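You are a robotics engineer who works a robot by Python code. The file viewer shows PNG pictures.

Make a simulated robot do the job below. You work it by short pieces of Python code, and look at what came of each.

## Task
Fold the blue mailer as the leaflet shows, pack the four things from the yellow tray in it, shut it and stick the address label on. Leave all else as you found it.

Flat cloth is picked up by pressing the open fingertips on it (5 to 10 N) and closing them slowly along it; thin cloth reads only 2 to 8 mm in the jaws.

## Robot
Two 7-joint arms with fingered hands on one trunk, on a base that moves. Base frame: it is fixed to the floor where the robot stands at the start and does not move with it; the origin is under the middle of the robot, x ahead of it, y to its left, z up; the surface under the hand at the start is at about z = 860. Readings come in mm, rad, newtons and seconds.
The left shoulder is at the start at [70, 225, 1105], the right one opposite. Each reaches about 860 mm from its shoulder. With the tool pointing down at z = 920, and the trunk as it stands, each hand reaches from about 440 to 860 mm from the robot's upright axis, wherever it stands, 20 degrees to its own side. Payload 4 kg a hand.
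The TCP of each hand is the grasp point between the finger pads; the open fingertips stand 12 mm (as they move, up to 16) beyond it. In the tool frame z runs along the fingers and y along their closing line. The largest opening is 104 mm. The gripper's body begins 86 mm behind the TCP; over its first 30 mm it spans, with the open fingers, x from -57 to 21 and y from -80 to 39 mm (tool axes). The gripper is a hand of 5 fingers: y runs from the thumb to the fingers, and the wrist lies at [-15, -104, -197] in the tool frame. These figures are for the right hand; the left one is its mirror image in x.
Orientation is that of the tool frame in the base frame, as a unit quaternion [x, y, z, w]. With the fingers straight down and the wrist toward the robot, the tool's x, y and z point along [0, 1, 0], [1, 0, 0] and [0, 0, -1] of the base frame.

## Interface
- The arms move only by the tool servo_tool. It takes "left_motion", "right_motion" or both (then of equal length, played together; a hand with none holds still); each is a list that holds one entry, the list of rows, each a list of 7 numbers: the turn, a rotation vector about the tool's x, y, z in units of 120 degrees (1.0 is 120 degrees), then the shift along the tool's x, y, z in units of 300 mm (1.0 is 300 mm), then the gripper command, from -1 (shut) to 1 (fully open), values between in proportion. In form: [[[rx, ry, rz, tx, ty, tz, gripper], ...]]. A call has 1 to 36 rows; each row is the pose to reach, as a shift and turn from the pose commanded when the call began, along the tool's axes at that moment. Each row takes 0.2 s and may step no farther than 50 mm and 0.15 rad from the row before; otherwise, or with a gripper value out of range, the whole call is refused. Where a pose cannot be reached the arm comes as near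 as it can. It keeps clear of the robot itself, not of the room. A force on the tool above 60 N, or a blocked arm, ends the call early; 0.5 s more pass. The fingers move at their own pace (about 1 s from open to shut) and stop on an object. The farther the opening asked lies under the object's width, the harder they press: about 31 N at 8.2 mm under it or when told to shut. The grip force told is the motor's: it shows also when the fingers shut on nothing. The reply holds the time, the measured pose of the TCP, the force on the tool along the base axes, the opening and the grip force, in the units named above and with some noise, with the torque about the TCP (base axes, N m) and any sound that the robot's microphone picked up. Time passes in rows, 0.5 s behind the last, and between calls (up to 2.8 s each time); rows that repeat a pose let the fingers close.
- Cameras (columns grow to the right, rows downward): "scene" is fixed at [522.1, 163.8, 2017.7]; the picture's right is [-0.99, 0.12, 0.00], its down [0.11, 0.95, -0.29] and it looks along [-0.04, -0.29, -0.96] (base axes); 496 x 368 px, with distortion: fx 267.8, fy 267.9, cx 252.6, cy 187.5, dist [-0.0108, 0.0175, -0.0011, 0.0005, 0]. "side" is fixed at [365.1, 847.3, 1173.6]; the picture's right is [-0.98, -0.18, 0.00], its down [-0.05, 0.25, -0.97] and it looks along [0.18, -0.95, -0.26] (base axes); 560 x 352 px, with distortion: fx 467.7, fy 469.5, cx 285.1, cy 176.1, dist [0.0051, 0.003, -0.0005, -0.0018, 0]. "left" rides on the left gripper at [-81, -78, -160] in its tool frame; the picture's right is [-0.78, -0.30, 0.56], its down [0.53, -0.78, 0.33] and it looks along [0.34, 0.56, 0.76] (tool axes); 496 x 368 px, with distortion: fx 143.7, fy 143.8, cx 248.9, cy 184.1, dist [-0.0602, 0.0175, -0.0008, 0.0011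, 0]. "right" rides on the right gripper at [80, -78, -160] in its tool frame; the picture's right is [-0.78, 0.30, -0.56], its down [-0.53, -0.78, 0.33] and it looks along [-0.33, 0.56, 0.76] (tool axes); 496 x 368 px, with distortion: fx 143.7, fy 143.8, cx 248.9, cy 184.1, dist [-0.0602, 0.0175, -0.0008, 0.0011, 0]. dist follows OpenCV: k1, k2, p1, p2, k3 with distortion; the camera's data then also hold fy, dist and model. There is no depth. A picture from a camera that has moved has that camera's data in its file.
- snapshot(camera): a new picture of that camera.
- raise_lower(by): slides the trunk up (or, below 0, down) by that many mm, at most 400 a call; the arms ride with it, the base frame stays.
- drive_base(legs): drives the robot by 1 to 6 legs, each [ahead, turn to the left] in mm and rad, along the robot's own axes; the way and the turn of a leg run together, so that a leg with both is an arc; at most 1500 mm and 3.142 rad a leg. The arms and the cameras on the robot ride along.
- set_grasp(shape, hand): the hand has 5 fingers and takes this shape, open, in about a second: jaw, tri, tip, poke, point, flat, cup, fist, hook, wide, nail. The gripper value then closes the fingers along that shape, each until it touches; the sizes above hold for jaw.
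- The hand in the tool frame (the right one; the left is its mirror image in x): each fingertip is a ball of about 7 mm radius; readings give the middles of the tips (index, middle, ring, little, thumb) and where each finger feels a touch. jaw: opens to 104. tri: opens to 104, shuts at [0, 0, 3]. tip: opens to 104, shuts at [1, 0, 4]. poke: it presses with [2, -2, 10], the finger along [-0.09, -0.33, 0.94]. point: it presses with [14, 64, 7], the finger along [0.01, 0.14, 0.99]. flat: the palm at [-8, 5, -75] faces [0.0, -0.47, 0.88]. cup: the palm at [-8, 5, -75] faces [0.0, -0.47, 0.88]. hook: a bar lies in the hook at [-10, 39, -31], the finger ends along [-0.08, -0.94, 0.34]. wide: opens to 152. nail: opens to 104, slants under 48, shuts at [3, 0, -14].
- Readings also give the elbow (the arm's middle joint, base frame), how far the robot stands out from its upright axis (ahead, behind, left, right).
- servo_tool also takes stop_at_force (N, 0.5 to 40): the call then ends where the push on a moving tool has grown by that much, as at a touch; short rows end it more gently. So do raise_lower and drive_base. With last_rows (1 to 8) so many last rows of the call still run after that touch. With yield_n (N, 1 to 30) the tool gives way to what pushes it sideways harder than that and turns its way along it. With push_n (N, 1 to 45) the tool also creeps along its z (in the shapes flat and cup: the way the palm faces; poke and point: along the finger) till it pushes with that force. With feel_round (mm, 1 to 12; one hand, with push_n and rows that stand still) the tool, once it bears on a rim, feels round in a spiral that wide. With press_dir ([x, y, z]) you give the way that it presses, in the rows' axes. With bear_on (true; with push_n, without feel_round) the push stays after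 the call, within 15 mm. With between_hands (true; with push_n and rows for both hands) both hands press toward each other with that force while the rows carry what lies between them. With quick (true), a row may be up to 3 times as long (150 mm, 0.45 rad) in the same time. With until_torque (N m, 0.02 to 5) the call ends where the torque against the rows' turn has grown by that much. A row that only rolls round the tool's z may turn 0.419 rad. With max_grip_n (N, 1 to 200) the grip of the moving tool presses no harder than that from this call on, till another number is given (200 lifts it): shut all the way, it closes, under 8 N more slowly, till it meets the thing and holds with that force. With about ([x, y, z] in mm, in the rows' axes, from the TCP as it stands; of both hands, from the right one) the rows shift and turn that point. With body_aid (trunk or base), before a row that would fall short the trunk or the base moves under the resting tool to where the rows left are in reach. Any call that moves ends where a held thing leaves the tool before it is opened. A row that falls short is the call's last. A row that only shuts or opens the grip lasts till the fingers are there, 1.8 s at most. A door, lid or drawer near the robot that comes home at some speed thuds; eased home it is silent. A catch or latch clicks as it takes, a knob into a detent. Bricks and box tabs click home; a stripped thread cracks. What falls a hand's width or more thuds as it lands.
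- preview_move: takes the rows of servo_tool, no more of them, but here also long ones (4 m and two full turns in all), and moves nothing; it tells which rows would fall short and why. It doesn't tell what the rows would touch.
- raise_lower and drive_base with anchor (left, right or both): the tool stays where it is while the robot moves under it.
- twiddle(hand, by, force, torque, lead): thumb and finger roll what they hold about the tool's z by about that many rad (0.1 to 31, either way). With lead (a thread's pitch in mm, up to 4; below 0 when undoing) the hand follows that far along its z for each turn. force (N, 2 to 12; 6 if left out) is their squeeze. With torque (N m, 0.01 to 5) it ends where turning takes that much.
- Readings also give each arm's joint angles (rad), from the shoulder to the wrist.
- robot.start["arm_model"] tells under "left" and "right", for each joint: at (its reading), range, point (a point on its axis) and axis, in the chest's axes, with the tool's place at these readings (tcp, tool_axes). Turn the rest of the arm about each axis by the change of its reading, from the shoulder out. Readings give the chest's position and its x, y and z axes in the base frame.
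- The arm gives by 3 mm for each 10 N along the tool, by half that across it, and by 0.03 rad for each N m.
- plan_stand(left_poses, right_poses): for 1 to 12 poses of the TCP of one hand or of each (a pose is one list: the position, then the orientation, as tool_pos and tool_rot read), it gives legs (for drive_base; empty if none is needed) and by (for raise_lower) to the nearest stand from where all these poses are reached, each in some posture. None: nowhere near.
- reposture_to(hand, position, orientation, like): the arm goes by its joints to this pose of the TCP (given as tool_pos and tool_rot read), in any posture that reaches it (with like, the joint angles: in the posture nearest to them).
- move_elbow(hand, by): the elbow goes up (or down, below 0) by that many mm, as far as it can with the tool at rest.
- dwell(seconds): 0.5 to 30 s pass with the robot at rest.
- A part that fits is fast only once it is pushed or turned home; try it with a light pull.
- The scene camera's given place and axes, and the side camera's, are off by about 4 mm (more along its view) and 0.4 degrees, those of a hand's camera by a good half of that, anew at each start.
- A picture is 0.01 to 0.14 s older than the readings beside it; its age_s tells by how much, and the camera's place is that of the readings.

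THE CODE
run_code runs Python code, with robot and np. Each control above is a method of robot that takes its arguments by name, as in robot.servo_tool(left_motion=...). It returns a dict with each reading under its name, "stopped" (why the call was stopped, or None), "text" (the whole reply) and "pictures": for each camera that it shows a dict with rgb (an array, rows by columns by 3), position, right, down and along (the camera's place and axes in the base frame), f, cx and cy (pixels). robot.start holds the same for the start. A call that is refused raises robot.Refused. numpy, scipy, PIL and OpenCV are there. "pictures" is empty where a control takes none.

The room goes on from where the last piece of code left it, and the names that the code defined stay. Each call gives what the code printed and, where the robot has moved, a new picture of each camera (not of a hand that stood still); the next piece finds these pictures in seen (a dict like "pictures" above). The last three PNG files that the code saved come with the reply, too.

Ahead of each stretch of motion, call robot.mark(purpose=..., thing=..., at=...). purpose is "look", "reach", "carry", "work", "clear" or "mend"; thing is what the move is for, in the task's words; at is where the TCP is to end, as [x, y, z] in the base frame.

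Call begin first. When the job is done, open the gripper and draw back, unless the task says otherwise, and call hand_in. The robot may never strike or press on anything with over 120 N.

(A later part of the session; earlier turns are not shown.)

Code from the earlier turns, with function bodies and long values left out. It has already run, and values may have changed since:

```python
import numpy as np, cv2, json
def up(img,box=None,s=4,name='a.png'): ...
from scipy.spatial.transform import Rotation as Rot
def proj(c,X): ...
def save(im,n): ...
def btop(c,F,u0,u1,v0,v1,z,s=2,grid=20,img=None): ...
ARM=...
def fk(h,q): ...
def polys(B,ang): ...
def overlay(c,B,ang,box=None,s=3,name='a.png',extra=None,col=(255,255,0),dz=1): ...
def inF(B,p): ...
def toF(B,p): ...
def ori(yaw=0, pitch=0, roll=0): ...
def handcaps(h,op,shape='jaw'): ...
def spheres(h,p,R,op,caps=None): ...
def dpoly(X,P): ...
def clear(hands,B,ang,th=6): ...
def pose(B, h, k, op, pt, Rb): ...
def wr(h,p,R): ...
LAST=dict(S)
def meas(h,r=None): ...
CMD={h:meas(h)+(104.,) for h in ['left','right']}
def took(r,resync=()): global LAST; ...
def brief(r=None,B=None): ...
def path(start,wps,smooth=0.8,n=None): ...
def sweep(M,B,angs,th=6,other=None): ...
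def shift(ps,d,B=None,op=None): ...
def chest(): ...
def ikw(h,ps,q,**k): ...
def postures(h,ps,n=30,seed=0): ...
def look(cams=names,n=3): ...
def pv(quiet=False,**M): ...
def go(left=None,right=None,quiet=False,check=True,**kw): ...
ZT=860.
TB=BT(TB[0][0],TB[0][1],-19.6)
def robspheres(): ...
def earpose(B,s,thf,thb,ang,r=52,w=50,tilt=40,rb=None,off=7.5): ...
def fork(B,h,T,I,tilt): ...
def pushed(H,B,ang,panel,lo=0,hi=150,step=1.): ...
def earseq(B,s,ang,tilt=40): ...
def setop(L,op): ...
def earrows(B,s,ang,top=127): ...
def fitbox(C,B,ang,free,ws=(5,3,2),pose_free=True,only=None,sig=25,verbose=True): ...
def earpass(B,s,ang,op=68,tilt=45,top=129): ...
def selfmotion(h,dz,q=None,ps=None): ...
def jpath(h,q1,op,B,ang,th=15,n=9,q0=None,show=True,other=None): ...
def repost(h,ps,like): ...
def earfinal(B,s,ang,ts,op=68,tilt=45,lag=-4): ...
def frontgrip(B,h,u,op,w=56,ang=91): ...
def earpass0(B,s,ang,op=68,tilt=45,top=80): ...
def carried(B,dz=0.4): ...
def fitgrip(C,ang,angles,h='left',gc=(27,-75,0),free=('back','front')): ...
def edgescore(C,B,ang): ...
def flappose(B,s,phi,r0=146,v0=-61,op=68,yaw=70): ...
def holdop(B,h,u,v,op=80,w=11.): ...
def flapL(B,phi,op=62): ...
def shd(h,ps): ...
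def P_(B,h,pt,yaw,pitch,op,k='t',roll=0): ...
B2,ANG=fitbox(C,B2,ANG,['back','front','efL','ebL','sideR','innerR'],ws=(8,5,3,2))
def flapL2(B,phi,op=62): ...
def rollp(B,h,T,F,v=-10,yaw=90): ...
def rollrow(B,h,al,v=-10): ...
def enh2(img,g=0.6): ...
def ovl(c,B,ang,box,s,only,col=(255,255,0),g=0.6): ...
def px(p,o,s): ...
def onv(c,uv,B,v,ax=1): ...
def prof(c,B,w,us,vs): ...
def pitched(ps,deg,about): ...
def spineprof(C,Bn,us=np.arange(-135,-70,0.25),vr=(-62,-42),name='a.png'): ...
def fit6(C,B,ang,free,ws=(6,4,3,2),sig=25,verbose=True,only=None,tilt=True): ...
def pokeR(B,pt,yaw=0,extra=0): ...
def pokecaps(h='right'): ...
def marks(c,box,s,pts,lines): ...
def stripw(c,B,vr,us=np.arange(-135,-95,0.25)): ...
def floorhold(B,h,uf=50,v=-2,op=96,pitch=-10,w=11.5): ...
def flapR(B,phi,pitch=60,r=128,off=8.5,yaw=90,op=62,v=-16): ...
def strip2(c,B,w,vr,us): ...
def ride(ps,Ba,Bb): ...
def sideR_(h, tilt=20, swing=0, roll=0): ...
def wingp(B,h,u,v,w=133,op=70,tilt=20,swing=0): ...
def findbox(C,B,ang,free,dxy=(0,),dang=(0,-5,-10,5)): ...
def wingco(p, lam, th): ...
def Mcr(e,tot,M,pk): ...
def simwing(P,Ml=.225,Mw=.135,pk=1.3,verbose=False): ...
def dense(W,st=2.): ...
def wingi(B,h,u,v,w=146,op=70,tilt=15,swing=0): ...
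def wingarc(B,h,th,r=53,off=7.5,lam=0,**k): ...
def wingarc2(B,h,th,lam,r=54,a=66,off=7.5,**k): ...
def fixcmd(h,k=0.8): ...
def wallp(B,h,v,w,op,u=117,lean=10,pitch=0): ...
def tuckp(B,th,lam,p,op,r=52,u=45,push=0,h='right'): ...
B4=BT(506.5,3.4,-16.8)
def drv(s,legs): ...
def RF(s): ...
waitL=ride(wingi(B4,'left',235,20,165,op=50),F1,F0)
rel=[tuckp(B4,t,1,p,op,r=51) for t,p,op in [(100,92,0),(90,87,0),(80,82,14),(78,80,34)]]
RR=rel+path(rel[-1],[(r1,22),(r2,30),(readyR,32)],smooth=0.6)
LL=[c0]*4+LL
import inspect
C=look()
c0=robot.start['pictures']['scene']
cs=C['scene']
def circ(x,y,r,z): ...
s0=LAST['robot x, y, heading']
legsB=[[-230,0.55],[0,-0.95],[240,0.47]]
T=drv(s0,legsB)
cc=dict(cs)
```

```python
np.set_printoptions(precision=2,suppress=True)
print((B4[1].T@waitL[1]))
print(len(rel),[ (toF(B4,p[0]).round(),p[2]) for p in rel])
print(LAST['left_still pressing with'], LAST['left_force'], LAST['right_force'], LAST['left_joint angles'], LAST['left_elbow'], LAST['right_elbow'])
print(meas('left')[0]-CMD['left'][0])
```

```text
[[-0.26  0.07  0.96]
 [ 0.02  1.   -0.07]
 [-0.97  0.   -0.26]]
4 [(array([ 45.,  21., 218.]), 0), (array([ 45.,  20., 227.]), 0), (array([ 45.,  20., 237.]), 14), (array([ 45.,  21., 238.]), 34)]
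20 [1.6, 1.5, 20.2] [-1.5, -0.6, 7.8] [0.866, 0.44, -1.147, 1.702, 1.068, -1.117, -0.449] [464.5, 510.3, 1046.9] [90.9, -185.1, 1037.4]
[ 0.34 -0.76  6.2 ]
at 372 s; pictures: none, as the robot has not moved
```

```python
sL=(CMD['left'][0]+np.array([0,0,4.]),CMD['left'][1],104)
l1=shift(sL,[2,-8,72],B4); l1=(l1[0],l1[1],104)
# reuse the checked lift-out, with a wait pose further left
key=[LL[6],LL[9],LL[12]]
waitL=(inF(B4,[-395,-10,165]),waitL[1],50)
LL2=[sL]*4+path(sL,[(shift(LL[6],[0,0,8]),20),(shift(LL[9],[0,0,6]),24),(LL[12],26),(waitL,30)],smooth=0.6)
r1=shift(rel[-1],[4,-52,6],B4,op=44)
r2=pose(B4,'right',None,52,(175,-42,225),ori(0,55))
readyR=pose(B4,'right',None,90,(330,-25,165),ori(-8,8))
RR2=rel+path(rel[-1],[(r1,20),(r2,30),(readyR,30)],smooth=0.7)
print(len(LL2),len(RR2),[round(shd('right',p)) for p in RR2]); print([round(shd('left',p)) for p in LL2])
A=dict(ANG)
sweep({'left':LL2[4:],'right':RR2[4:]},B4,A,th=6)
print(pv(left=LL2,right=RR2))
s0=np.array(LAST['robot x, y, heading']); F0=RF(s0)
for legsB in ([[-240,0.6],[0,-1.15],[255,0.62]],[[-250,0.62],[0,-1.2],[270,0.645]]):
    T=drv(s0,legsB); e=T[-1]; print(e,toF(TB,[e[0],e[1],ZT]),np.degrees(e[2]),'box in robot frame',toF(RF(e),B4[0]))
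    for i,s in enumerate(T):
        c=clear({'left':ride(waitL,F0,RF(s)),'right':ride(readyR,F0,RF(s))},B4,A,th=50)
        if c: print(i,c)
    print('end hands',toF(B4,ride(waitL,F0,RF(e))[0]),toF(TB,ride(readyR,F0,RF(e))[0]))
    print('max b,a of right',np.array([toF(TB,ride(readyR,F0,RF(s))[0]) for s in T]).max(0))
```

```text
27 19 [411, 387, 365, 358, 350, 335, 318, 301, 287, 279, 276, 280, 289, 303, 323, 346, 374, 400, 413]
[460, 460, 460, 460, 456, 448, 439, 428, 414, 400, 386, 374, 367, 368, 374, 380, 387, 394, 401, 408, 415, 422, 428, 433, 438, 441, 442]
0 ['l.i2-base 4', 'l.t0-sideL 6', 'l.t0-spineL 6']
27 rows; ['every row is in reach']
True
[ 16.76 180.14  -0.32] [ 374.35 -327.55    0.  ] -18.220057885160138 box in robot frame [ 14.75 520.45   0.  ]
7 ['r.i0-wingR 43']
8 ['r.i1-wingR 26']
9 ['r.palm-tuck 46', 'r.i1-wingR 9']
10 ['r.i2-lid 47', 'r.i0-tuck 32', 'r.i1-wingR -8']
11 ['r.m1-lid 42', 'r.i0-tuck 21', 'r.m1-wingR -7']
12 ['r.m1-lid 40', 'r.m0-tuck 11', 'r.r1-wingR -8']
13 ['r.r1-lid 41', 'r.m0-tuck 2', 'r.l2-wingR -6']
14 ['r.r1-lid 45', 'r.m0-tuck 2', 'r.l1-wingR 10']
15 ['r.r1-lid 49', 'r.r0-tuck 2', 'r.l1-wingR 27']
16 ['r.l0-tuck 4', 'r.l1-wingR 44']
17 ['r.l0-tuck 8']
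18 ['r.l0-tuck 13']
19 ['r.l0-tuck 18']
20 ['r.l0-tuck 26']
21 ['r.r0-tuck 37', 'r.l2-wingR 39']
22 ['r.r1-wingR 44']
42 ['l.l0-front 49', 'l.l0-sideL 50', 'l.l0-spineL 49']
43 ['l.l0-front 47', 'l.l0-sideL 45', 'l.l0-spineL 46', 'l.l0-innerL 47']
44 ['l.l1-front 45', 'l.l1-efL 48', 'l.l1-sideL 43', 'l.l1-spineL 44', 'l.l1-innerL 44']
45 ['l.l2-front 43', 'l.l2-efL 47', 'l.l2-sideL 42', 'l.l2-spineL 42', 'l.l2-innerL 43']
46 ['l.l2-front 44', 'l.l2-efL 48', 'l.l2-sideL 42', 'l.l2-spineL 42', 'l.l2-innerL 44']
47 ['l.l2-sideL 47', 'l.l2-spineL 47']
end hands [-299.84  -22.27  165.  ] [799.83 227.3  165.  ]
max b,a of right [972.59 227.3  165.  ]
[ 15.89 166.33  -0.32] [ 387.65 -323.74    0.  ] -18.5065367827256 box in robot frame [ -1.22 516.96   0.  ]
7 ['r.i0-wingR 39']
8 ['r.i1-wingR 21']
9 ['r.palm-tuck 42', 'r.i1-wingR 3']
10 ['r.i2-lid 47', 'r.i0-tuck 29', 'r.i1-wingR -5']
11 ['r.m1-lid 41', 'r.i0-tuck 18', 'r.m1-wingR -5']
12 ['r.r1-lid 42', 'r.m0-tuck 8', 'r.r1-wingR -3']
13 ['r.r1-lid 44', 'r.m0-tuck 2', 'r.l2-wingR 2']
14 ['r.r1-lid 48', 'r.r0-tuck 3', 'r.l1-wingR 19']
15 ['r.l0-tuck 5', 'r.l1-wingR 37']
16 ['r.l0-tuck 8']
17 ['r.l0-tuck 12']
18 ['r.l0-tuck 17']
19 ['r.l0-tuck 23']
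20 ['r.l0-tuck 31']
21 ['r.r0-tuck 41', 'r.l2-wingR 47']
22 ['r.r1-wingR 50']
43 ['l.l0-front 48', 'l.l0-spineL 50']
44 ['l.l1-front 46', 'l.l0-sideL 46', 'l.l0-spineL 45', 'l.l0-innerL 46']
45 ['l.l2-front 44', 'l.l1-efL 49', 'l.l1-sideL 44', 'l.l1-spineL 43', 'l.l1-innerL 43']
46 ['l.l2-front 43', 'l.l2-efL 47', 'l.l2-sideL 42', 'l.l2-spineL 41', 'l.l2-innerL 41']
47 ['l.l2-front 43', 'l.l2-efL 46', 'l.l2-sideL 41', 'l.l2-spineL 41', 'l.l2-innerL 42']
48 ['l.l2-front 49', 'l.l2-efL 49', 'l.m0-wingL 48', 'l.l2-sideL 44', 'l.l2-spineL 44', 'l.l2-innerL 47']
49 ['l.m0-wingL 43']
50 ['l.m1-wingL 43']
51 ['l.m1-wingL 42']
52 ['l.i1-wingL 46']
53 ['l.i2-wingL 49']
end hands [-283.88  -17.75  165.  ] [815.9  228.98 165.  ]
max b,a of right [984.7  228.98 165.  ]
at 372 s; pictures: scene, side
```

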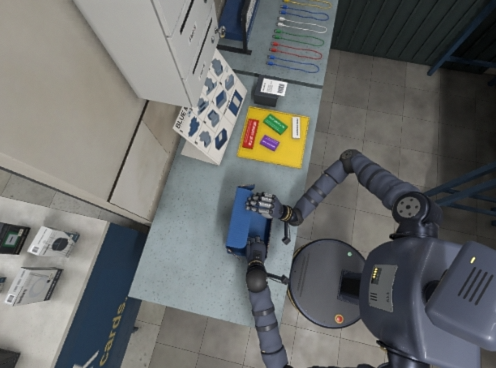

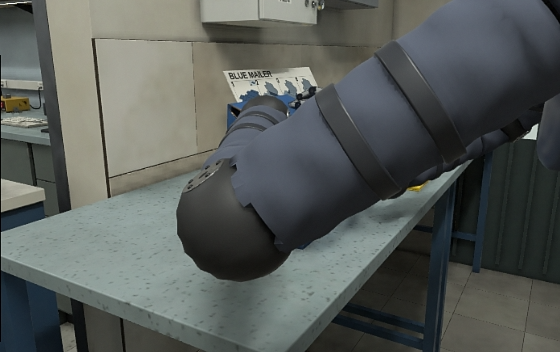

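```python
def mind(hands,B,ang):
    PS=polys(B,ang); o={}
    for h,a in hands.items():
        X,r,nm=spheres(h,*a); o[h]=min((dpoly(X,P)-r).min() for P in PS.values())
    return o
from scipy.optimize import fsolve
waitL=(inF(B4,[-430,-20,170]),waitL[1],50)
readyR=pose(B4,'right',None,90,(370,-95,170),ori(-8,8))
for th1 in (0.4,0.5,0.6):
  for L1 in (220,260):
    def f(x):
        e=drv(s0,[[-L1,th1],[0,-x[0]],[x[1],x[2]]])[-1]; p=toF(TB,[e[0],e[1],ZT]); return [p[0]-372,p[1]+335,(np.degrees(e[2])+18.0)*5]
    x=fsolve(f,[1.1,250,0.6]); lg=[[-L1,th1],[0,-x[0]],[x[1],x[2]]]; T=drv(s0,lg)
    d=[mind({'left':ride(waitL,F0,RF(s)),'right':ride(readyR,F0,RF(s))},B4,A) for s in T[::2]]
    print(np.round(lg,2).tolist(),'min L %.0f R %.0f'%(min(q['left'] for q in d),min(q['right'] for q in d)), toF(TB,ride(readyR,F0,RF(T[-1]))[0]))
```

```text
[[-220.0, 0.4], [0.0, -1.19], [247.37, 0.86]] min L 31 R 99 [843.61 156.9  170.  ]
[[-260.0, 0.4], [0.0, -1.04], [280.11, 0.71]] min L 54 R 115 [843.61 156.9  170.  ]
[[-220.0, 0.5], [0.0, -1.22], [239.39, 0.79]] min L 35 R 53 [843.61 156.9  170.  ]
[[-260.0, 0.5], [0.0, -1.06], [271.84, 0.63]] min L 61 R 86 [843.61 156.9  170.  ]
[[-220.0, 0.6], [0.0, -1.24], [231.35, 0.72]] min L 46 R 20 [843.61 156.9  170.  ]
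[[-260.0, 0.6], [0.0, -1.07], [263.52, 0.55]] min L 76 R 50 [843.61 156.9  170.  ]
at 372 s; pictures: none, as the robot has not moved
```

```python
sL=CMD['left']
LL2=[sL]*5+path(sL,[(shift(LL[6],[0,0,10]),20),(shift(LL[9],[0,0,8]),24),(shift(LL[12],[0,0,4]),28),(waitL,36)],smooth=0.6)
r2=pose(B4,'right',None,56,(190,-62,215),ori(-3,52))
RR2=rel+path(rel[-1],[(r1,20),(r2,30),(readyR,30)],smooth=0.7)
print(len(LL2),len(RR2),[round(shd('right',p)) for p in RR2])
sweep({'left':LL2[5:],'right':RR2[5:]},B4,A,th=6)
if pv(left=LL2,right=RR2):
    robot.mark(purpose='clear',thing='blue mailer (let go of tuck and floor)',at=readyR[0].tolist())
    r=go(left=LL2,right=RR2)
    print(fixcmd('left'),fixcmd('right'))
```

```text
29 20 [411, 387, 365, 358, 351, 337, 320, 303, 287, 275, 267, 263, 265, 273, 286, 304, 327, 353, 377, 390]
0 ['l.i2-base -0', 'l.t0-sideL 4', 'l.t0-spineL 4', 'l.i2-TABLE 2']
29 rows; ['every row is in reach']
t 379.2 stopped: None
  left pos [ 611.9  421.5 1024.4] err [ 0.3  0.7 -5.6] 0.1deg F [-0.2, -0.2, 0.0] T [-0.02, -0.01, -0.01] w 50.4 gf 0.0 q [-0.2   1.12  0.07  1.7   2.47 -0.81 -0.07]
  right pos [ 306.6 -325.  1028.8] err [-2.  -1.6 -1.2] 0.3deg F [0.1, -0.3, 0.1] T [0.02, 0.01, -0.02] w 87.3 gf 0.1 q [ 0.02  2.02 -0.49  1.97  1.2  -0.28  0.81]
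  > left joints allow a turn about the tool's z of: [1.745, -2.793]
  > right joints allow a turn about the tool's z of: [2.618, 0.0]
[ 0.26  0.67 -5.6 ] [-2.01 -1.65 -1.2 ]
at 379 s; pictures: scene, right, left, side
```

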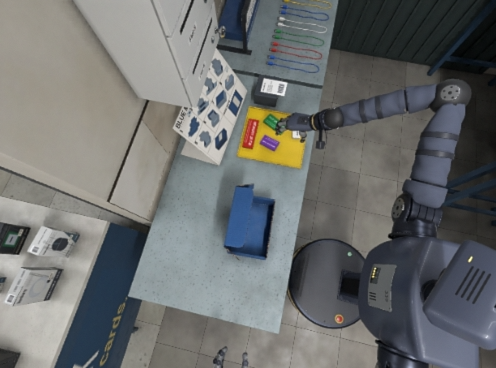

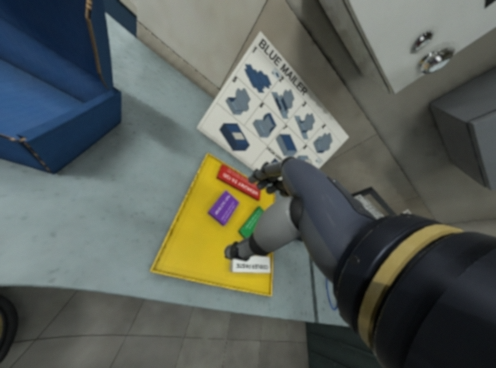

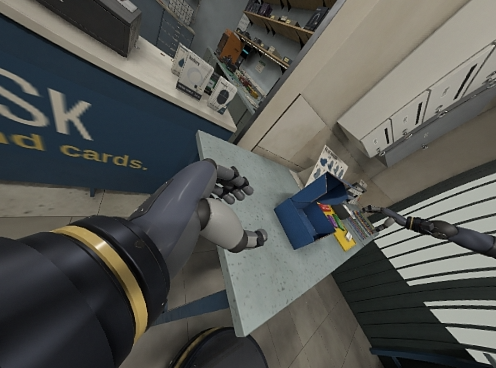

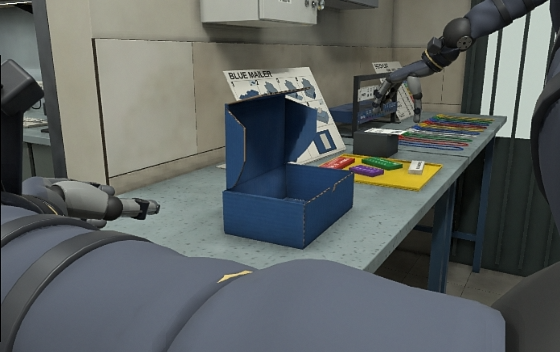

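```python
C=look()
overlay(C['side'],B4,A,(200,70,460,270),4,'a.png')
overlay(C['scene'],B4,A,(200,90,320,275),5,'b.png')
overlay(C['left'],B4,A,(260,160,370,260),7,'c.png')
```

```text
at 379 s; pictures: a.png, b.png, c.png
```

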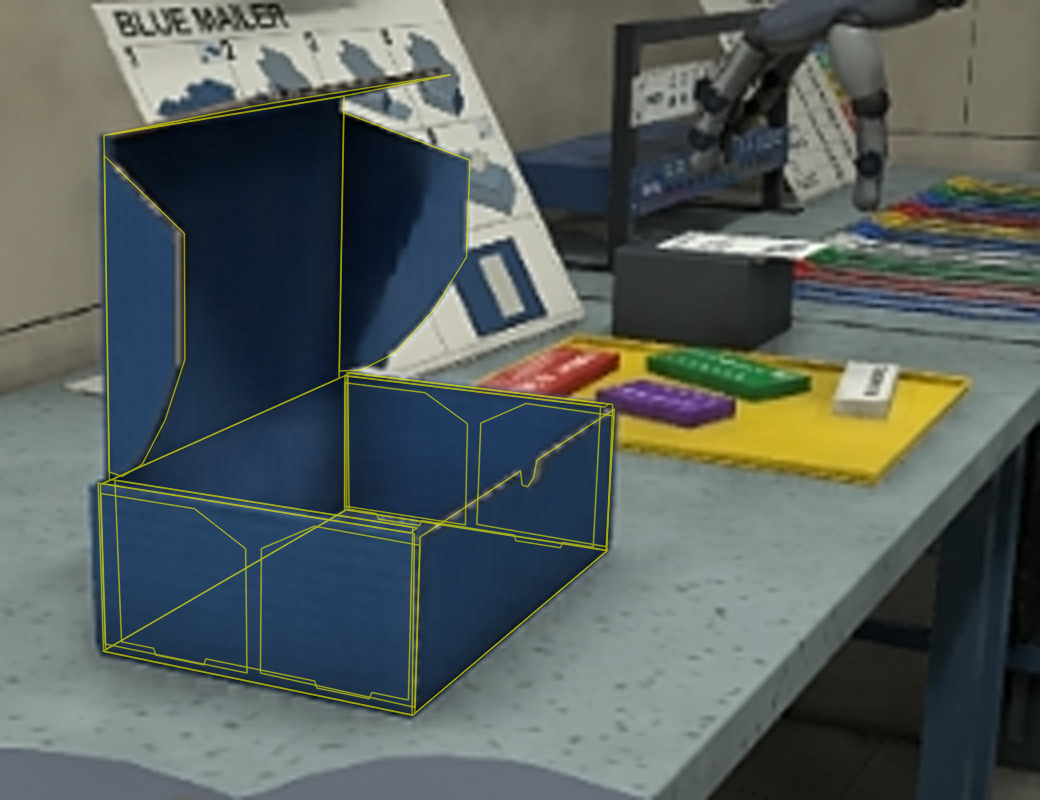

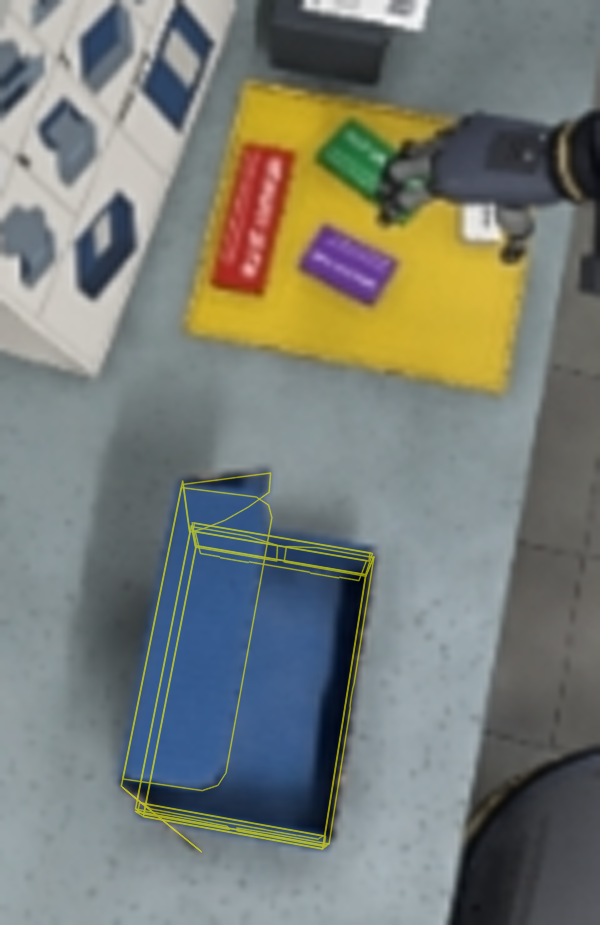

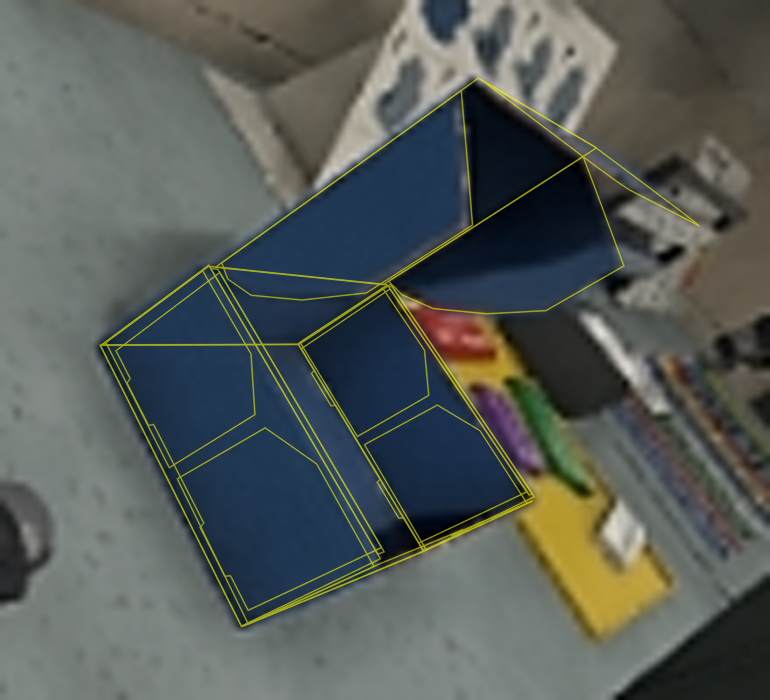

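```python
B5,ANG=fitbox(C,B4,A,['lid','tuck','wingL','wingR'])
print(LAST['left_elbow'],LAST['right_elbow'],LAST['stands out'],wr('left',*meas('left')))
cp=C['side']['position']
for nm,c in [('left',C['left']),('right',C['right'])]+[('s'+k,robot.start['pictures'][k]) for k in ('left','right')]:
    d=cp-np.array(c['position']); print(nm,d@np.array(c['along'])/np.linalg.norm(d), proj(c,np.array([cp,[cp[0],cp[1],600],[cp[0],cp[1],0]])).round())
save(np.concatenate([cv2.resize(robot.start['pictures'][k]['rgb'],None,fx=1.5,fy=1.5) for k in ('left','right')],1),'c.png')
```

```text
{'scene': 353, 'side': 321, 'left': 574, 'right': 230} pose [506.    2.2 -16.5] {'lid': 0.0, 'tuck': 79.0, 'wingL': 60.5, 'wingR': 69.3} med 0.82
[301.2, 765.3, 1093.3] [-71.7, -213.3, 1375.5] [547.0, 270.0, 589.0, 595.0] [ 584.78  640.07 1061.04]
left -0.8452560056277512 [[-1.00e+04 -1.00e+04]
 [-6.71e+11  9.76e+11]
 [-8.58e+02  1.54e+03]]
right -0.5235563743294414 [[-10000. -10000.]
 [-10000. -10000.]
 [-32581.   4599.]]
sleft 0.3469008697485455 [[-140.  610.]
 [ 192.  338.]
 [ 250.  306.]]
sright -0.23265041999324054 [[ -10000.  -10000.]
 [-167103.  -60866.]
 [   -354.      81.]]
at 379 s; pictures: c.png
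```

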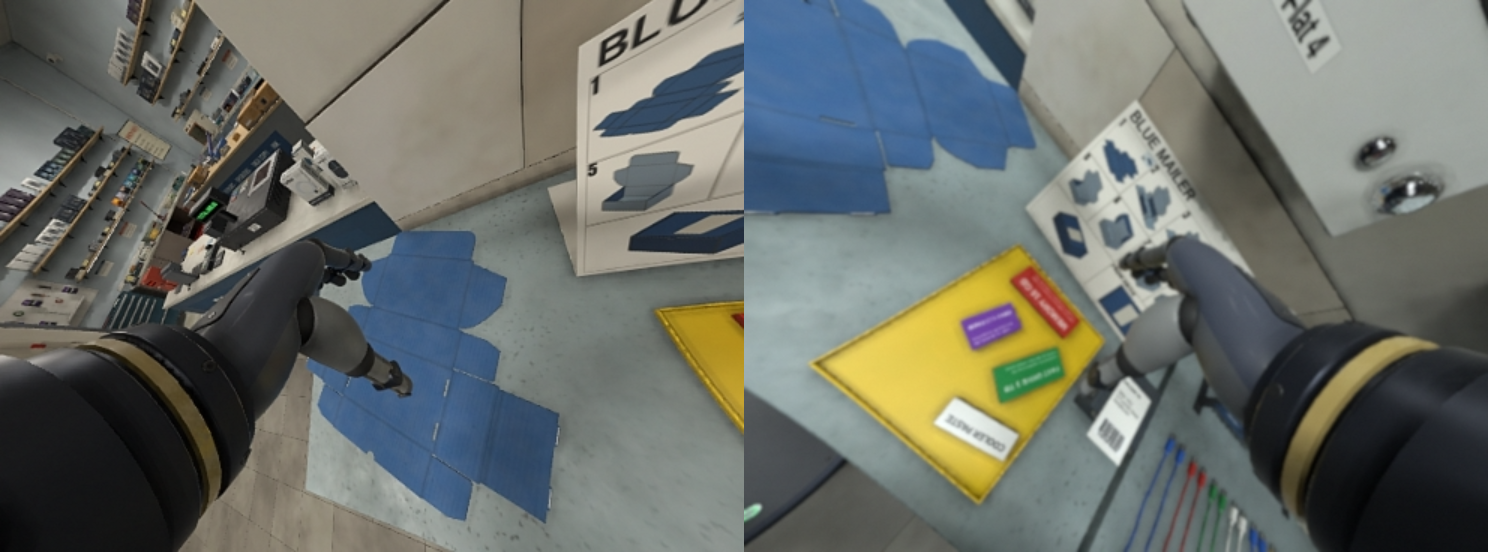

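```python
s0=np.array(LAST['robot x, y, heading']); F0=RF(s0)
pl=meas('left'); pr_=meas('right')
X,r,nm=spheres('left',*pl,50); el=np.array(LAST['left_elbow']); w_=wr('left',*pl)
X=np.r_[X,np.linspace(el,w_,20)]; r=np.r_[r,np.full(20,50)]; nm=nm+['fore']*20
for th1,L1 in ((0.5,260),(0.4,260),(0.3,280),(0.2,300)):
    def f(x):
        e=drv(s0,[[-L1,th1],[0,-x[0]],[x[1],x[2]]])[-1]; p=toF(TB,[e[0],e[1],ZT]); return [p[0]-372,p[1]+335,(np.degrees(e[2])+18.0)*5]
    x=fsolve(f,[1.1,250,0.6]); lg=[[-L1,th1],[0,-x[0]],[x[1],x[2]]]; T=drv(s0,lg)
    dd=[np.linalg.norm(np.array([inF(RF(s),q) for q in toF(F0,X)])-cp,axis=1)-r for s in T]
    dd=np.array(dd); i,j=np.unravel_index(dd.argmin(),dd.shape)
    d=[mind({'left':ride((*pl,50),F0,RF(s)),'right':ride((*pr_,90),F0,RF(s))},B5,ANG) for s in T[::2]]
    print(np.round(lg,3).tolist(),'cam',dd.min().round(),i,nm[j],'min L %.0f R %.0f'%(min(q['left'] for q in d),min(q['right'] for q in d)))
```

```text
[[-260.0, 0.5], [0.0, -1.056], [271.844, 0.63]] cam 71.0 9 fore min L 58 R 89
[[-260.0, 0.4], [0.0, -1.037], [280.107, 0.711]] cam 74.0 11 fore min L 48 R 115
[[-280.0, 0.3], [0.0, -0.957], [305.483, 0.73]] cam 78.0 12 fore min L 54 R 170
[[-300.0, 0.2], [0.0, -0.887], [331.34, 0.761]] cam 80.0 0 fore min L 59 R 218
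at 379 s; pictures: none, as the robot has not moved
```

```python
lg=[[-260.0,0.5],[0.0,-1.056],[271.8,0.63]]
e=drv(s0,lg)[-1]
robot.mark(purpose='reach',thing='things in the yellow tray (sidestep)',at=ride((*pr_,90),F0,RF(e))[0].tolist())
old={h:(CMD[h],meas(h)) for h in CMD}
r=took(robot.drive_base(legs=lg))
s1=np.array(LAST['robot x, y, heading']); print(s1,e,toF(TB,[s1[0],s1[1],ZT]))
for h in CMD:
    CMD[h]=ride(CMD[h],F0,RF(s1))
brief()
```

```text
[  2.   179.    -0.33] [ 10.51 184.91  -0.31] [ 380.38 -341.07    0.  ]
t 386.1 stopped: None
  left pos [ 559.8  326.6 1025.4] err [ 2.9  0.1 -0.1] 0.2deg F [0.5, -0.7, 0.3] T [0.0, 0.0, -0.02] w 50.3 gf 0.1 q [-0.2   1.11  0.08  1.7   2.47 -0.81 -0.07]
  right pos [ 300.2 -436.4 1029. ] err [ 3.6 -0.2 -0. ] 0.2deg F [-0.3, -0.6, 0.6] T [-0.04, -0.02, 0.04] w 87.3 gf 0.0 q [ 0.02  2.02 -0.49  1.97  1.2  -0.28  0.81]
at 386 s; pictures: scene, right, left, side
```

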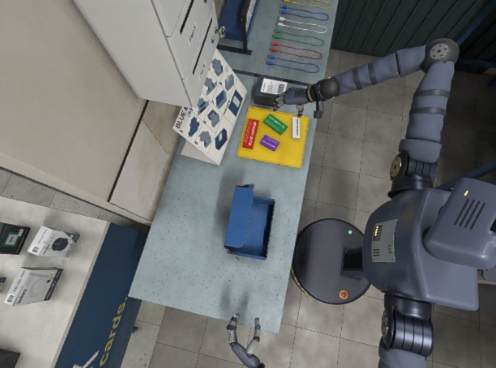

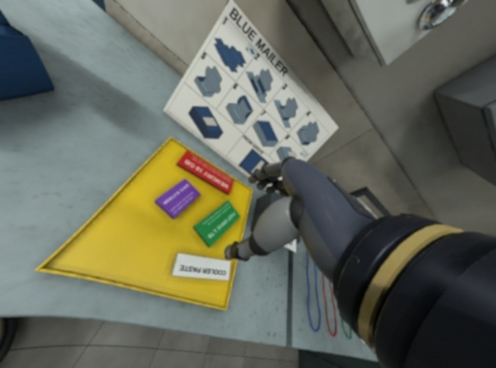

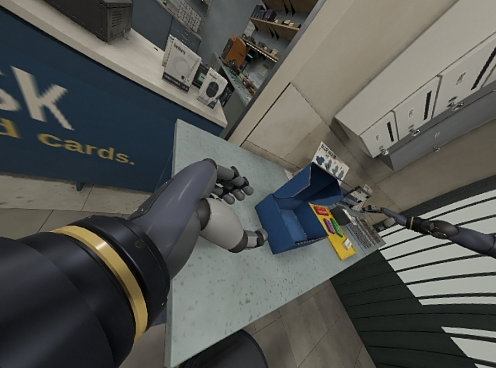

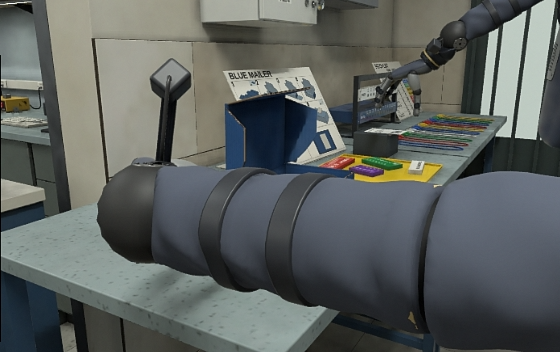

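```python
for h in CMD: fixcmd(h,1.0)
C=look()
Ft=(TB[0]*[1,1,0],TB[1][:,0],TB[1][:,1])
ims=[btop(C[k],Ft,680,980,20,350,875,s=3,grid=20) for k in ('right','scene')]
save(np.concatenate(ims,1),'a.png')
up(C['side']['rgb'],(310,115,450,190),8,'b.png')
up(C['right']['rgb'],(120,130,270,300),6,'c.png')
```

```text
at 386 s; pictures: a.png, b.png, c.png
```

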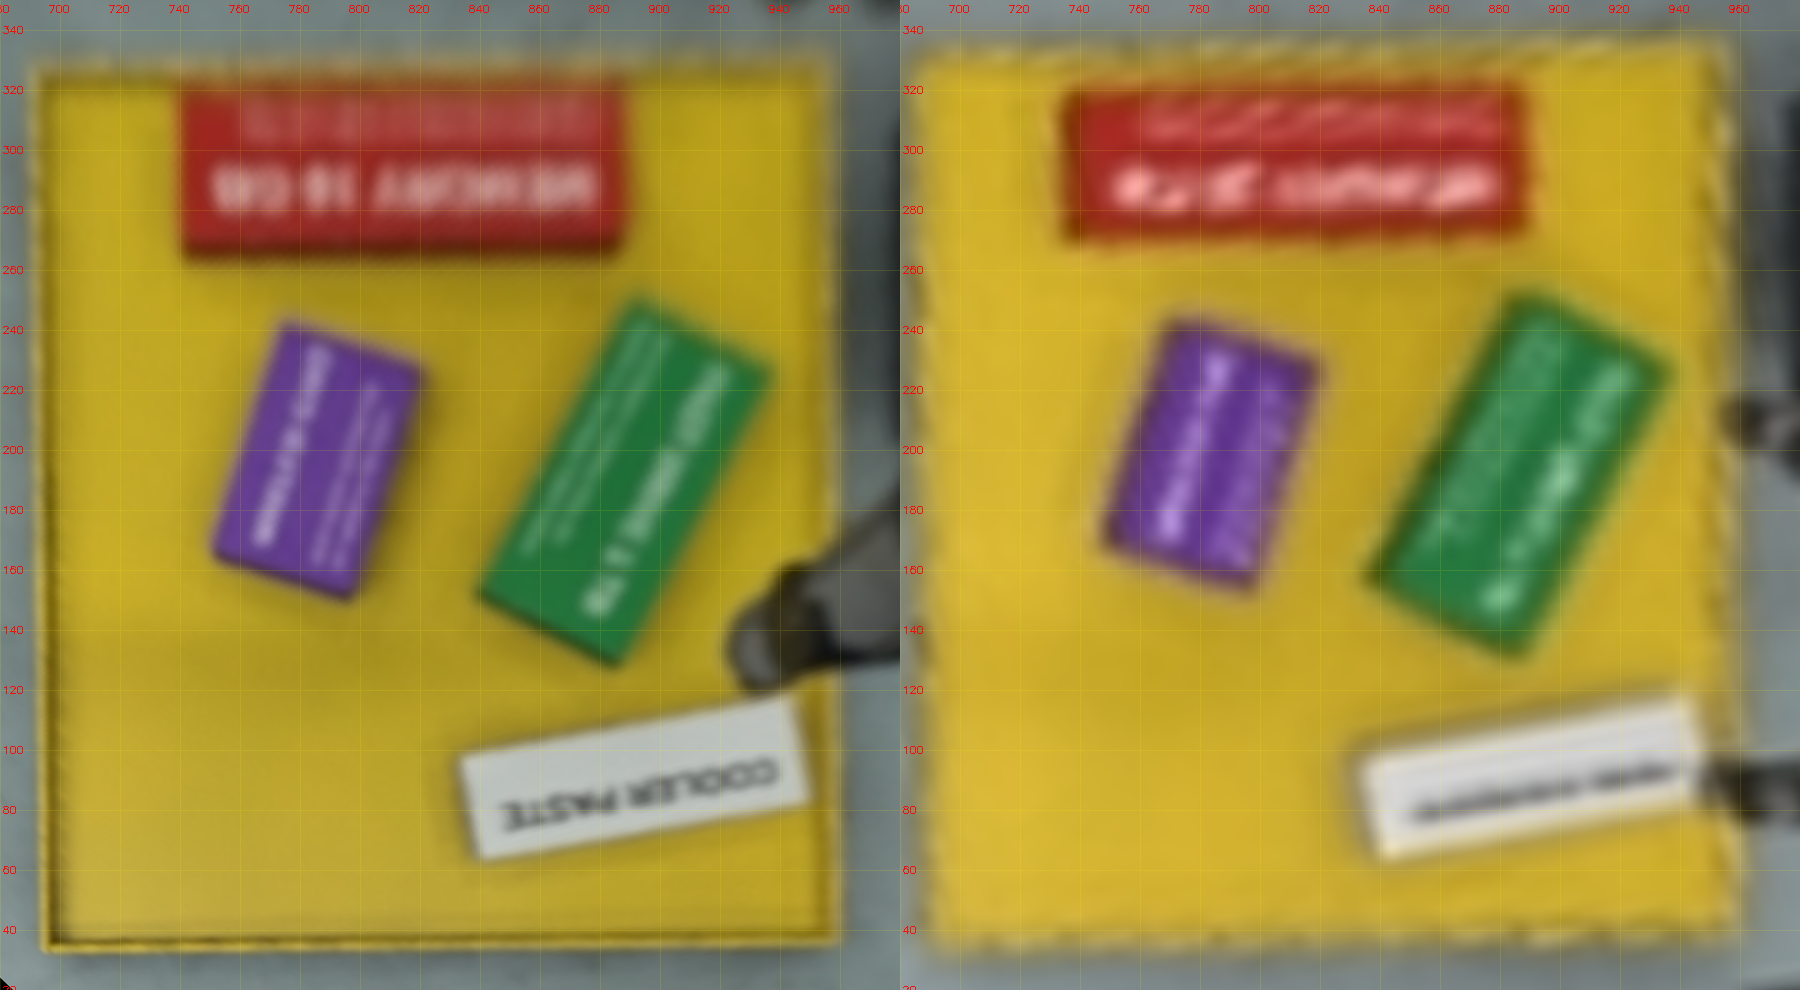

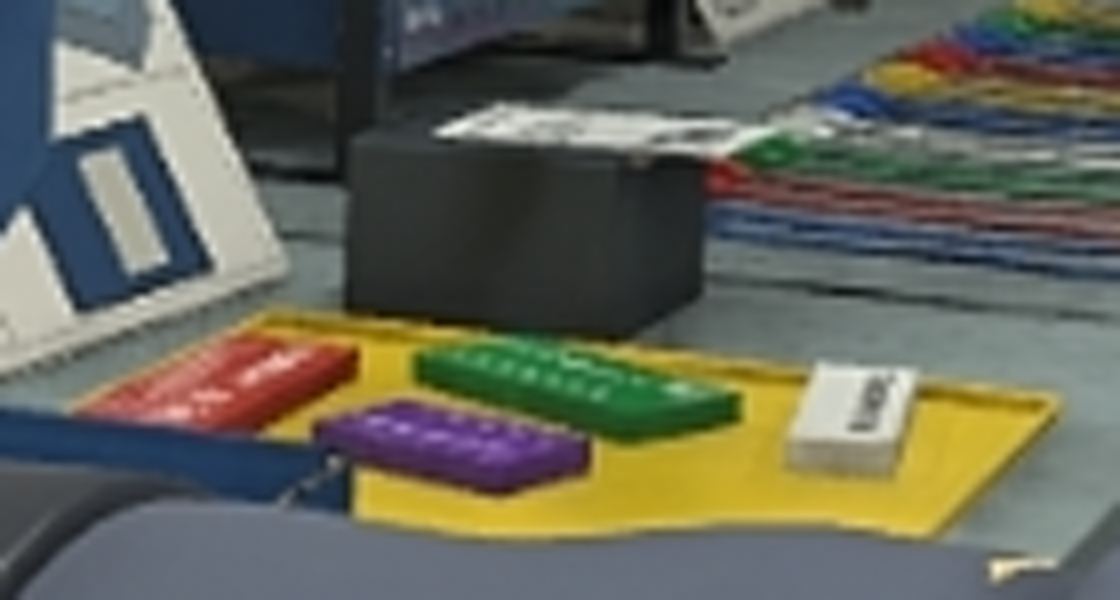

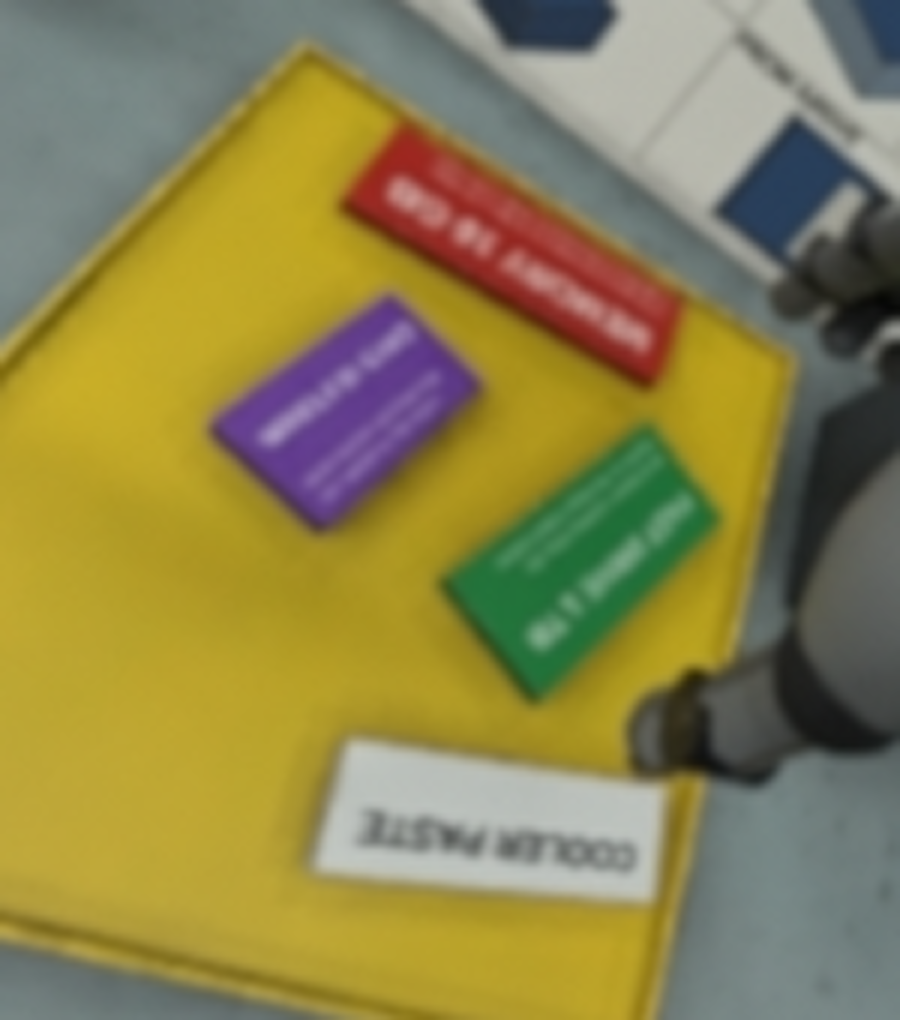

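```python
IT={'green':dict(c=(889,191),yaw=62,L=110,W=52),'purple':dict(c=(786.5,198),yaw=-18,L=50,W=79),
    'red':dict(c=(814,296),yaw=0.6,L=151,W=47),'white':dict(c=(892,90.5),yaw=10.5,L=112,W=35)}
XO=-4.0   # thing's middle at this tool x
def gp(n,w,op,dy=0,pitch=0):
    it=IT[n]; return pose(TB,'right',[XO,dy,0],op,(it['c'][0],it['c'][1],w),ori(it['yaw'],pitch))
def itemcaps(n,zb=16,th=13):
    it=IT[n]; a,b=it['L']/2-3,it['W']/2-3; out=[]
    for z in (zb-3,zb-th+3):
        P=[np.array([XO+sx*a,sy*b,z]) for sx,sy in ((1,1),(1,-1),(-1,-1),(-1,1))]
        out+=[(P[i],P[(i+1)%4],3.5,'item') for i in range(4)]
    return out
def sweep2(L,B,ang,n=None,th=10,h='right'):
    PS=polys(B,ang)
    for i,ps in enumerate(L):
        X,r,nm=spheres(h,*ps,caps=handcaps(h,ps[2])+(itemcaps(n) if n else [])); o=[]
        for k,P in PS.items():
            if k=='base': continue
            d=dpoly(X,P)-r-1; j=d.argmin()
            if d[j]<th: o.append('%s-%s %.0f'%(nm[j],k,d[j]))
        if o: print(i,toF(B,ps[0]).round(),o)
def bp(B,u,v,w,op,yaw=0,pitch=0): return pose(B,'right',[XO,0,0],op,(u,v,w),ori(yaw,pitch))
print(LAST['right_fingertips'],LAST['right_gripper_width'])
B5,ANG=fitbox(C,B5,ANG,['lid','tuck','wingL','wingR'])
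g1=gp('green',62,72); g2=gp('green',25,72)
L1=path(CMD['right'],[(g1,30),(g2,16)],smooth=0.6)
print([round(shd('right',p)) for p in L1]); print(pv(right=L1+[gp('green',15,72)]))
g=gp('green',18,52)
L2=path(g,[(shift(g,[0,0,55]),22),(bp(B5,300,-45,118,52,yaw=25),40),(bp(B5,130,-62,122,52,yaw=3),40),(bp(B5,55,-45,118,52),30),(bp(B5,42,-8,100,52),22),(bp(B5,42,-3,30,52),20),(bp(B5,42,-3,18,52),8)],smooth=0.7)
sweep2(L2,B5,ANG,'green',14); print(len(L2),[round(shd('right',p)) for p in L2]); print(pv(right=L1+L2))
```

```text
[[6.0, 52.9, 4.2], [-11.2, 52.1, 4.3], [-28.0, 52.5, -0.5], [-41.4, 51.2, -15.7], [0.1, -53.1, 2.8]] 87.3
{'scene': 359, 'side': 121, 'left': 564, 'right': 0} pose [505.8   4.3 -16.6] {'lid': -0.1, 'tuck': 76.4, 'wingL': 61.8, 'wingR': 65.8} med 0.85
[395, 412, 432, 453, 474, 495, 516, 537, 557, 573, 579, 583, 585]
14 rows; ['right hand would fall short: row 11, 12, 13, 14 (row 11: joint 1 at its end (1 is at the shoulder); short by 11.0 mm and 0.017 rad; another posture of the arm reaches the last pose; with body_aid the robot looks for a place from which the rows are in reach)']
False
17 [ 40. -13.  99.] ['item-spineR 13', 'item-innerR 13']
18 [38. -7. 82.] ['item-spineR 14', 'item-innerR 13']
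19 [38. -5. 63.] ['item-innerR 13']
20 [38. -4. 44.] ['item-innerR 13']
21 [38. -3. 30.] ['item-innerR 13']
22 [38. -3. 21.] ['item-innerR 13']
23 [38. -3. 18.] ['item-innerR 13']
24 [584, 580, 570, 545, 508, 470, 433, 400, 370, 346, 329, 318, 315, 323, 337, 355, 374, 392, 402, 409, 416, 421, 425, 426]
37 rows; ['right hand would fall short: row 11, 12, 13, 14, 15, 27, 28, 29, 30, 31, 32, 33, 34, 35, 36 (row 11: joint 1 at its end (1 is at the shoulder); short by 11.0 mm and 0.017 rad; another posture of the arm reaches the last pose; with body_aid the robot looks for a place from which the rows are in reach)']
False
at 386 s; pictures: scene, side
```

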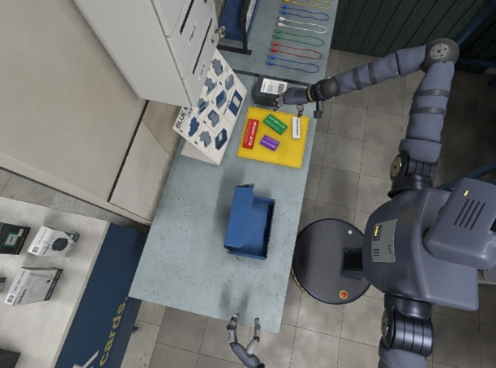

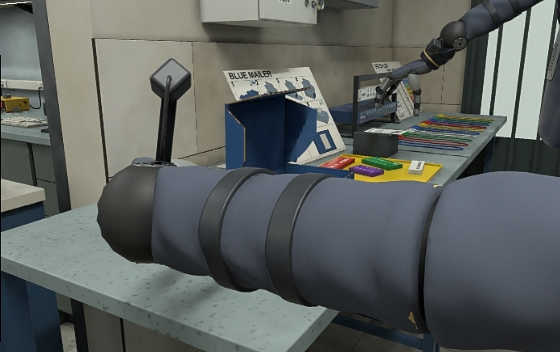

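```python
print(ARM['right']['rng'].round(2).tolist())
print(LAST['right_joint angles'],LAST['right_elbow'],LAST['chest position'])
for nm,ps in [('now',CMD['right']),('green',gp('green',18,60)),('place',bp(B5,42,-3,18,52)),('red',gp('red',18,60)),('entry',bp(B5,130,-62,122,52))]:
    print(nm); postures('right',ps,n=24)
```

```text
[[-1.15, 2.97], [-0.4, 2.57], [-2.57, 2.57], [0.03, 2.51], [-2.86, 2.86], [-2.01, 2.01], [-3.0, 3.0]]
[0.016, 2.019, -0.489, 1.969, 1.203, -0.278, 0.808] [-87.8, -346.3, 1377.4] [4.5, 175.4, 1238.9]
now
[ 1.39  1.71 -1.5   1.98  1.22 -0.73  0.48] margin 0.54 elbow [-133. -363. 1245.]
[ 0.84  1.74 -1.03  1.98  1.23 -0.64  0.53] margin 0.54 elbow [-129. -364. 1272.]
[ 0.09  0.78  0.51  1.98  0.87 -1.51 -0.01] margin 0.50 elbow [ -45. -298. 1014.]
[-0.73  1.36  0.76  1.98  1.17 -0.91  0.38] margin 0.42 elbow [-134. -359. 1187.]
[ 0.66  1.76 -0.87  1.98 -1.9   0.6  -2.59] margin 0.41 elbow [-126. -363. 1284.]
[-0.15  2.18 -0.47  1.98  0.75 -0.11  1.39] margin 0.38 elbow [ -49. -335. 1417.]
[-0.17  2.2  -0.47  1.98 -2.51  0.1  -1.62] margin 0.35 elbow [ -45. -333. 1420.]
[ 1.59 -0.17  1.69  1.98 -0.78 -1.62 -1.78] margin 0.23 elbow [ 320. -131. 1244.]
[-0.38  1.23  0.54  1.98 -2.03  1.06 -2.85] margin 0.16 elbow [-125. -350. 1140.]
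[-0.39  2.48 -0.55  1.97 -1.2  -0.28 -2.71] margin 0.09 elbow [  35. -296. 1467.]
[ 1.   -0.08  1.16  1.98 -0.26 -1.95 -1.22] margin 0.06 elbow [ 267. -143. 1066.]
[ 0.23  0.6   0.57  1.97 -2.41  1.67  2.98] margin 0.02 elbow [   6. -270.  984.]
green
[ 0.71  1.07 -0.66  0.95 -1.29  1.33  1.68] margin 0.67 elbow [  21. -368. 1121.]
[ 1.42  1.16 -1.97  0.95 -0.56  1.06  1.46] margin 0.60 elbow [  41. -386. 1209.]
[ 0.59  0.95 -0.29  0.95  1.58 -1.48 -1.44] margin 0.53 elbow [  31. -351. 1087.]
[ 1.57  0.38  2.25  0.95 -1.54 -1.5  -2.43] margin 0.31 elbow [ 237. -287. 1227.]
[1.31 0.26 1.77 0.95 2.16 1.78 0.8 ] margin 0.23 elbow [ 249. -257. 1155.]
[ 0.67  0.53  0.56  0.95  0.66 -1.89 -1.64] margin 0.12 elbow [ 118. -286. 1030.]
[ 0.98  0.29  1.21  0.95 -0.25 -1.97 -2.06] margin 0.04 elbow [ 210. -251. 1073.]
place
[ 1.49  0.39 -2.    1.82  0.67 -1.16  1.74] margin 0.56 elbow [ 255. -264. 1207.]
[ 0.66  0.33 -0.99  1.82  0.2  -1.53  0.97] margin 0.48 elbow [ 160. -212.  995.]
[ 0.26 -0.17 -0.39  1.82 -0.27 -1.5   0.3 ] margin 0.23 elbow [113. -33. 931.]
[ 1.11  0.46 -1.54  1.82 -2.65  1.36 -1.73] margin 0.21 elbow [ 214. -271. 1106.]
red
[ 1.14  1.06 -1.44  1.31  1.19 -0.66  0.4 ] margin 1.13 elbow [  61. -376. 1167.]
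[ 0.57  0.79 -0.37  1.31  0.81 -1.05  0.07] margin 0.95 elbow [  60. -323. 1049.]
[ 0.59  0.23  0.43  1.31  0.24 -1.36 -0.48] margin 0.63 elbow [ 153. -201.  984.]
[ 1.55  1.02 -2.09  1.31 -1.78  0.45 -2.62] margin 0.38 elbow [  86. -378. 1226.]
[ 1.59 -0.08  2.16  1.31  2.16  0.89  1.51] margin 0.32 elbow [ 314. -157. 1236.]
[ 1.59 -0.09  2.16  1.31 -0.98 -0.9  -1.63] margin 0.32 elbow [ 314. -156. 1235.]
[ 1.01 -0.16  1.23  1.31 -0.41 -1.3  -1.1 ] margin 0.24 elbow [ 275. -119. 1069.]
[ 1.28 -0.19  1.66  1.31  2.46  1.15  1.78] margin 0.21 elbow [ 308. -120. 1144.]
[ 0.84  1.   -0.96  1.31 -2.09  0.82 -2.86] margin 0.15 elbow [  52. -363. 1120.]
[ 0.55  0.32  0.3   1.31 -2.8   1.33  2.77] margin 0.07 elbow [ 132. -223.  985.]
entry
[ 1.17  0.8  -1.35  2.24 -2.46  1.54 -1.81] margin 0.27 elbow [ 140. -344. 1148.]
[ 1.46  0.81 -1.66  2.24  0.75 -1.4   1.49] margin 0.27 elbow [ 151. -351. 1210.]
[ 0.74  0.63 -0.86  2.24  0.5  -1.75  1.01] margin 0.26 elbow [ 124. -296. 1045.]
[ 0.27 -0.25 -0.15  2.24 -0.27 -1.88 -0.06] margin 0.12 elbow [124. -15. 937.]
[-1.1   2.54  0.82  2.24  0.83 -1.03  1.87] margin 0.03 elbow [ 182. -309. 1353.]
[-1.07  2.57  0.77  2.24 -2.31  1.   -1.24] margin 0.00 elbow [ 185. -302. 1364.]
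at 386 s; pictures: none, as the robot has not moved
```

```python
q0=np.array(LAST['right_joint angles'])
c_,Q_=chest(); Q_=Rot.from_matrix(Q_).as_matrix()
def fkw(h,q):
    c,Q=chest(); Q=Rot.from_matrix(Q).as_matrix(); p,R,pts,ax=fk(h,q); return p@Q.T+c,Q@R,pts@Q.T+c
g1=gp('green',75,72)
for seed in ([0.9,1.1,-1.0,1.1,2.0,-1.2,-1.4],[0.7,1.05,-0.6,1.1,1.8,-1.3,-1.4]):
    q1,ep,mg,el=ikw('right',g1,seed,center=0); print(q1.round(2),ep,mg,el)
    for t in np.linspace(0,1,9):
        p,R,pts=fkw('right',q0+(q1-q0)*t); X,r,nm=spheres('right',p,R,87); Xt=toF(TB,X); j=(Xt[:,2]-r).argmin()
        print('  ',toF(TB,p).round(),'low',nm[j],(Xt[j]-[0,0,r[j]]).round(),'elbow',pts[3].round())
def carry(n,u,v,w,op,ws=18):
    g=gp(n,ws,op); y=IT[n]['yaw']
    return path(g,[(shift(g,[0,0,55]),22),(bp(B5,300,-45,118,op,yaw=0.4*y),40),(bp(B5,130,-58,118,op,yaw=0.05*y),40),(bp(B5,u*0.6+25,-45,115,op),32),(bp(B5,u,v-5,98,op),22),(bp(B5,u,v,w+12,op),20),(bp(B5,u,v,w,op),8)],smooth=0.7)
Lp=path(CMD['right'],[(gp('purple',62,98),30),(gp('purple',18,98),16)],smooth=0.6)
print(pv(right=Lp+carry('purple',-55,-4,18,79)))
```

```text
[ 0.94  1.2  -0.98  1.05  2.02 -1.31 -1.4 ] 0.0012450488293139783 0.6976296980975893 [   8.59 -382.71 1168.99]
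   [863. 147. 169.] low t2 [861.  96. 152.] elbow [ -86. -350. 1374.]
   [920. 145. 161.] low t2 [918.  94. 146.] elbow [-101. -358. 1343.]
   [959. 138. 144.] low t2 [958.  86. 133.] elbow [-108. -365. 1310.]
   [980. 130. 123.] low i2 [973. 180. 108.] elbow [-107. -371. 1277.]
   [984. 128. 100.] low i2 [971. 176.  82.] elbow [ -97. -376. 1246.]
   [974. 132.  81.] low i2 [952. 176.  61.] elbow [ -80. -381. 1218.]
   [952. 144.  69.] low m2 [935. 191.  50.] elbow [ -55. -383. 1195.]
   [922. 163.  67.] low m2 [893. 205.  50.] elbow [ -26. -384. 1179.]
   [887. 187.  75.] low m2 [848. 221.  64.] elbow [   9. -383. 1169.]
[ 0.74  1.12 -0.6   1.05  1.82 -1.42 -1.36] 0.0006889159826169893 0.5870020516161114 [  12.01 -374.17 1137.72]
   [863. 147. 169.] low t2 [861.  96. 152.] elbow [ -86. -350. 1374.]
   [915. 153. 166.] low t2 [914. 103. 150.] elbow [ -98. -360. 1340.]
   [954. 153. 155.] low t2 [954. 101. 143.] elbow [-104. -368. 1305.]
   [977. 149. 139.] low i2 [969. 199. 126.] elbow [-101. -374. 1270.]
   [985. 147. 120.] low i2 [971. 195. 102.] elbow [ -91. -378. 1236.]
   [977. 149. 101.] low i2 [956. 194.  80.] elbow [ -74. -381. 1205.]
   [957. 157.  85.] low i2 [926. 196.  65.] elbow [ -51. -381. 1177.]
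   [926. 170.  76.] low m2 [898. 212.  59.] elbow [ -22. -379. 1155.]
   [887. 187.  75.] low m2 [848. 221.  64.] elbow [  12. -374. 1138.]
33 rows; ['right hand would fall short: row 21, 22, 23, 24, 25, 26, 27, 28, 29, 30, 31, 32, 33 (row 21: joint 1, 2 at its end (1 is at the shoulder); short by 22.0 mm and 0.0 rad; another posture of the arm reaches the last pose; with body_aid the robot looks for a place from which the rows are in reach)']
False
at 386 s; pictures: scene, side
```

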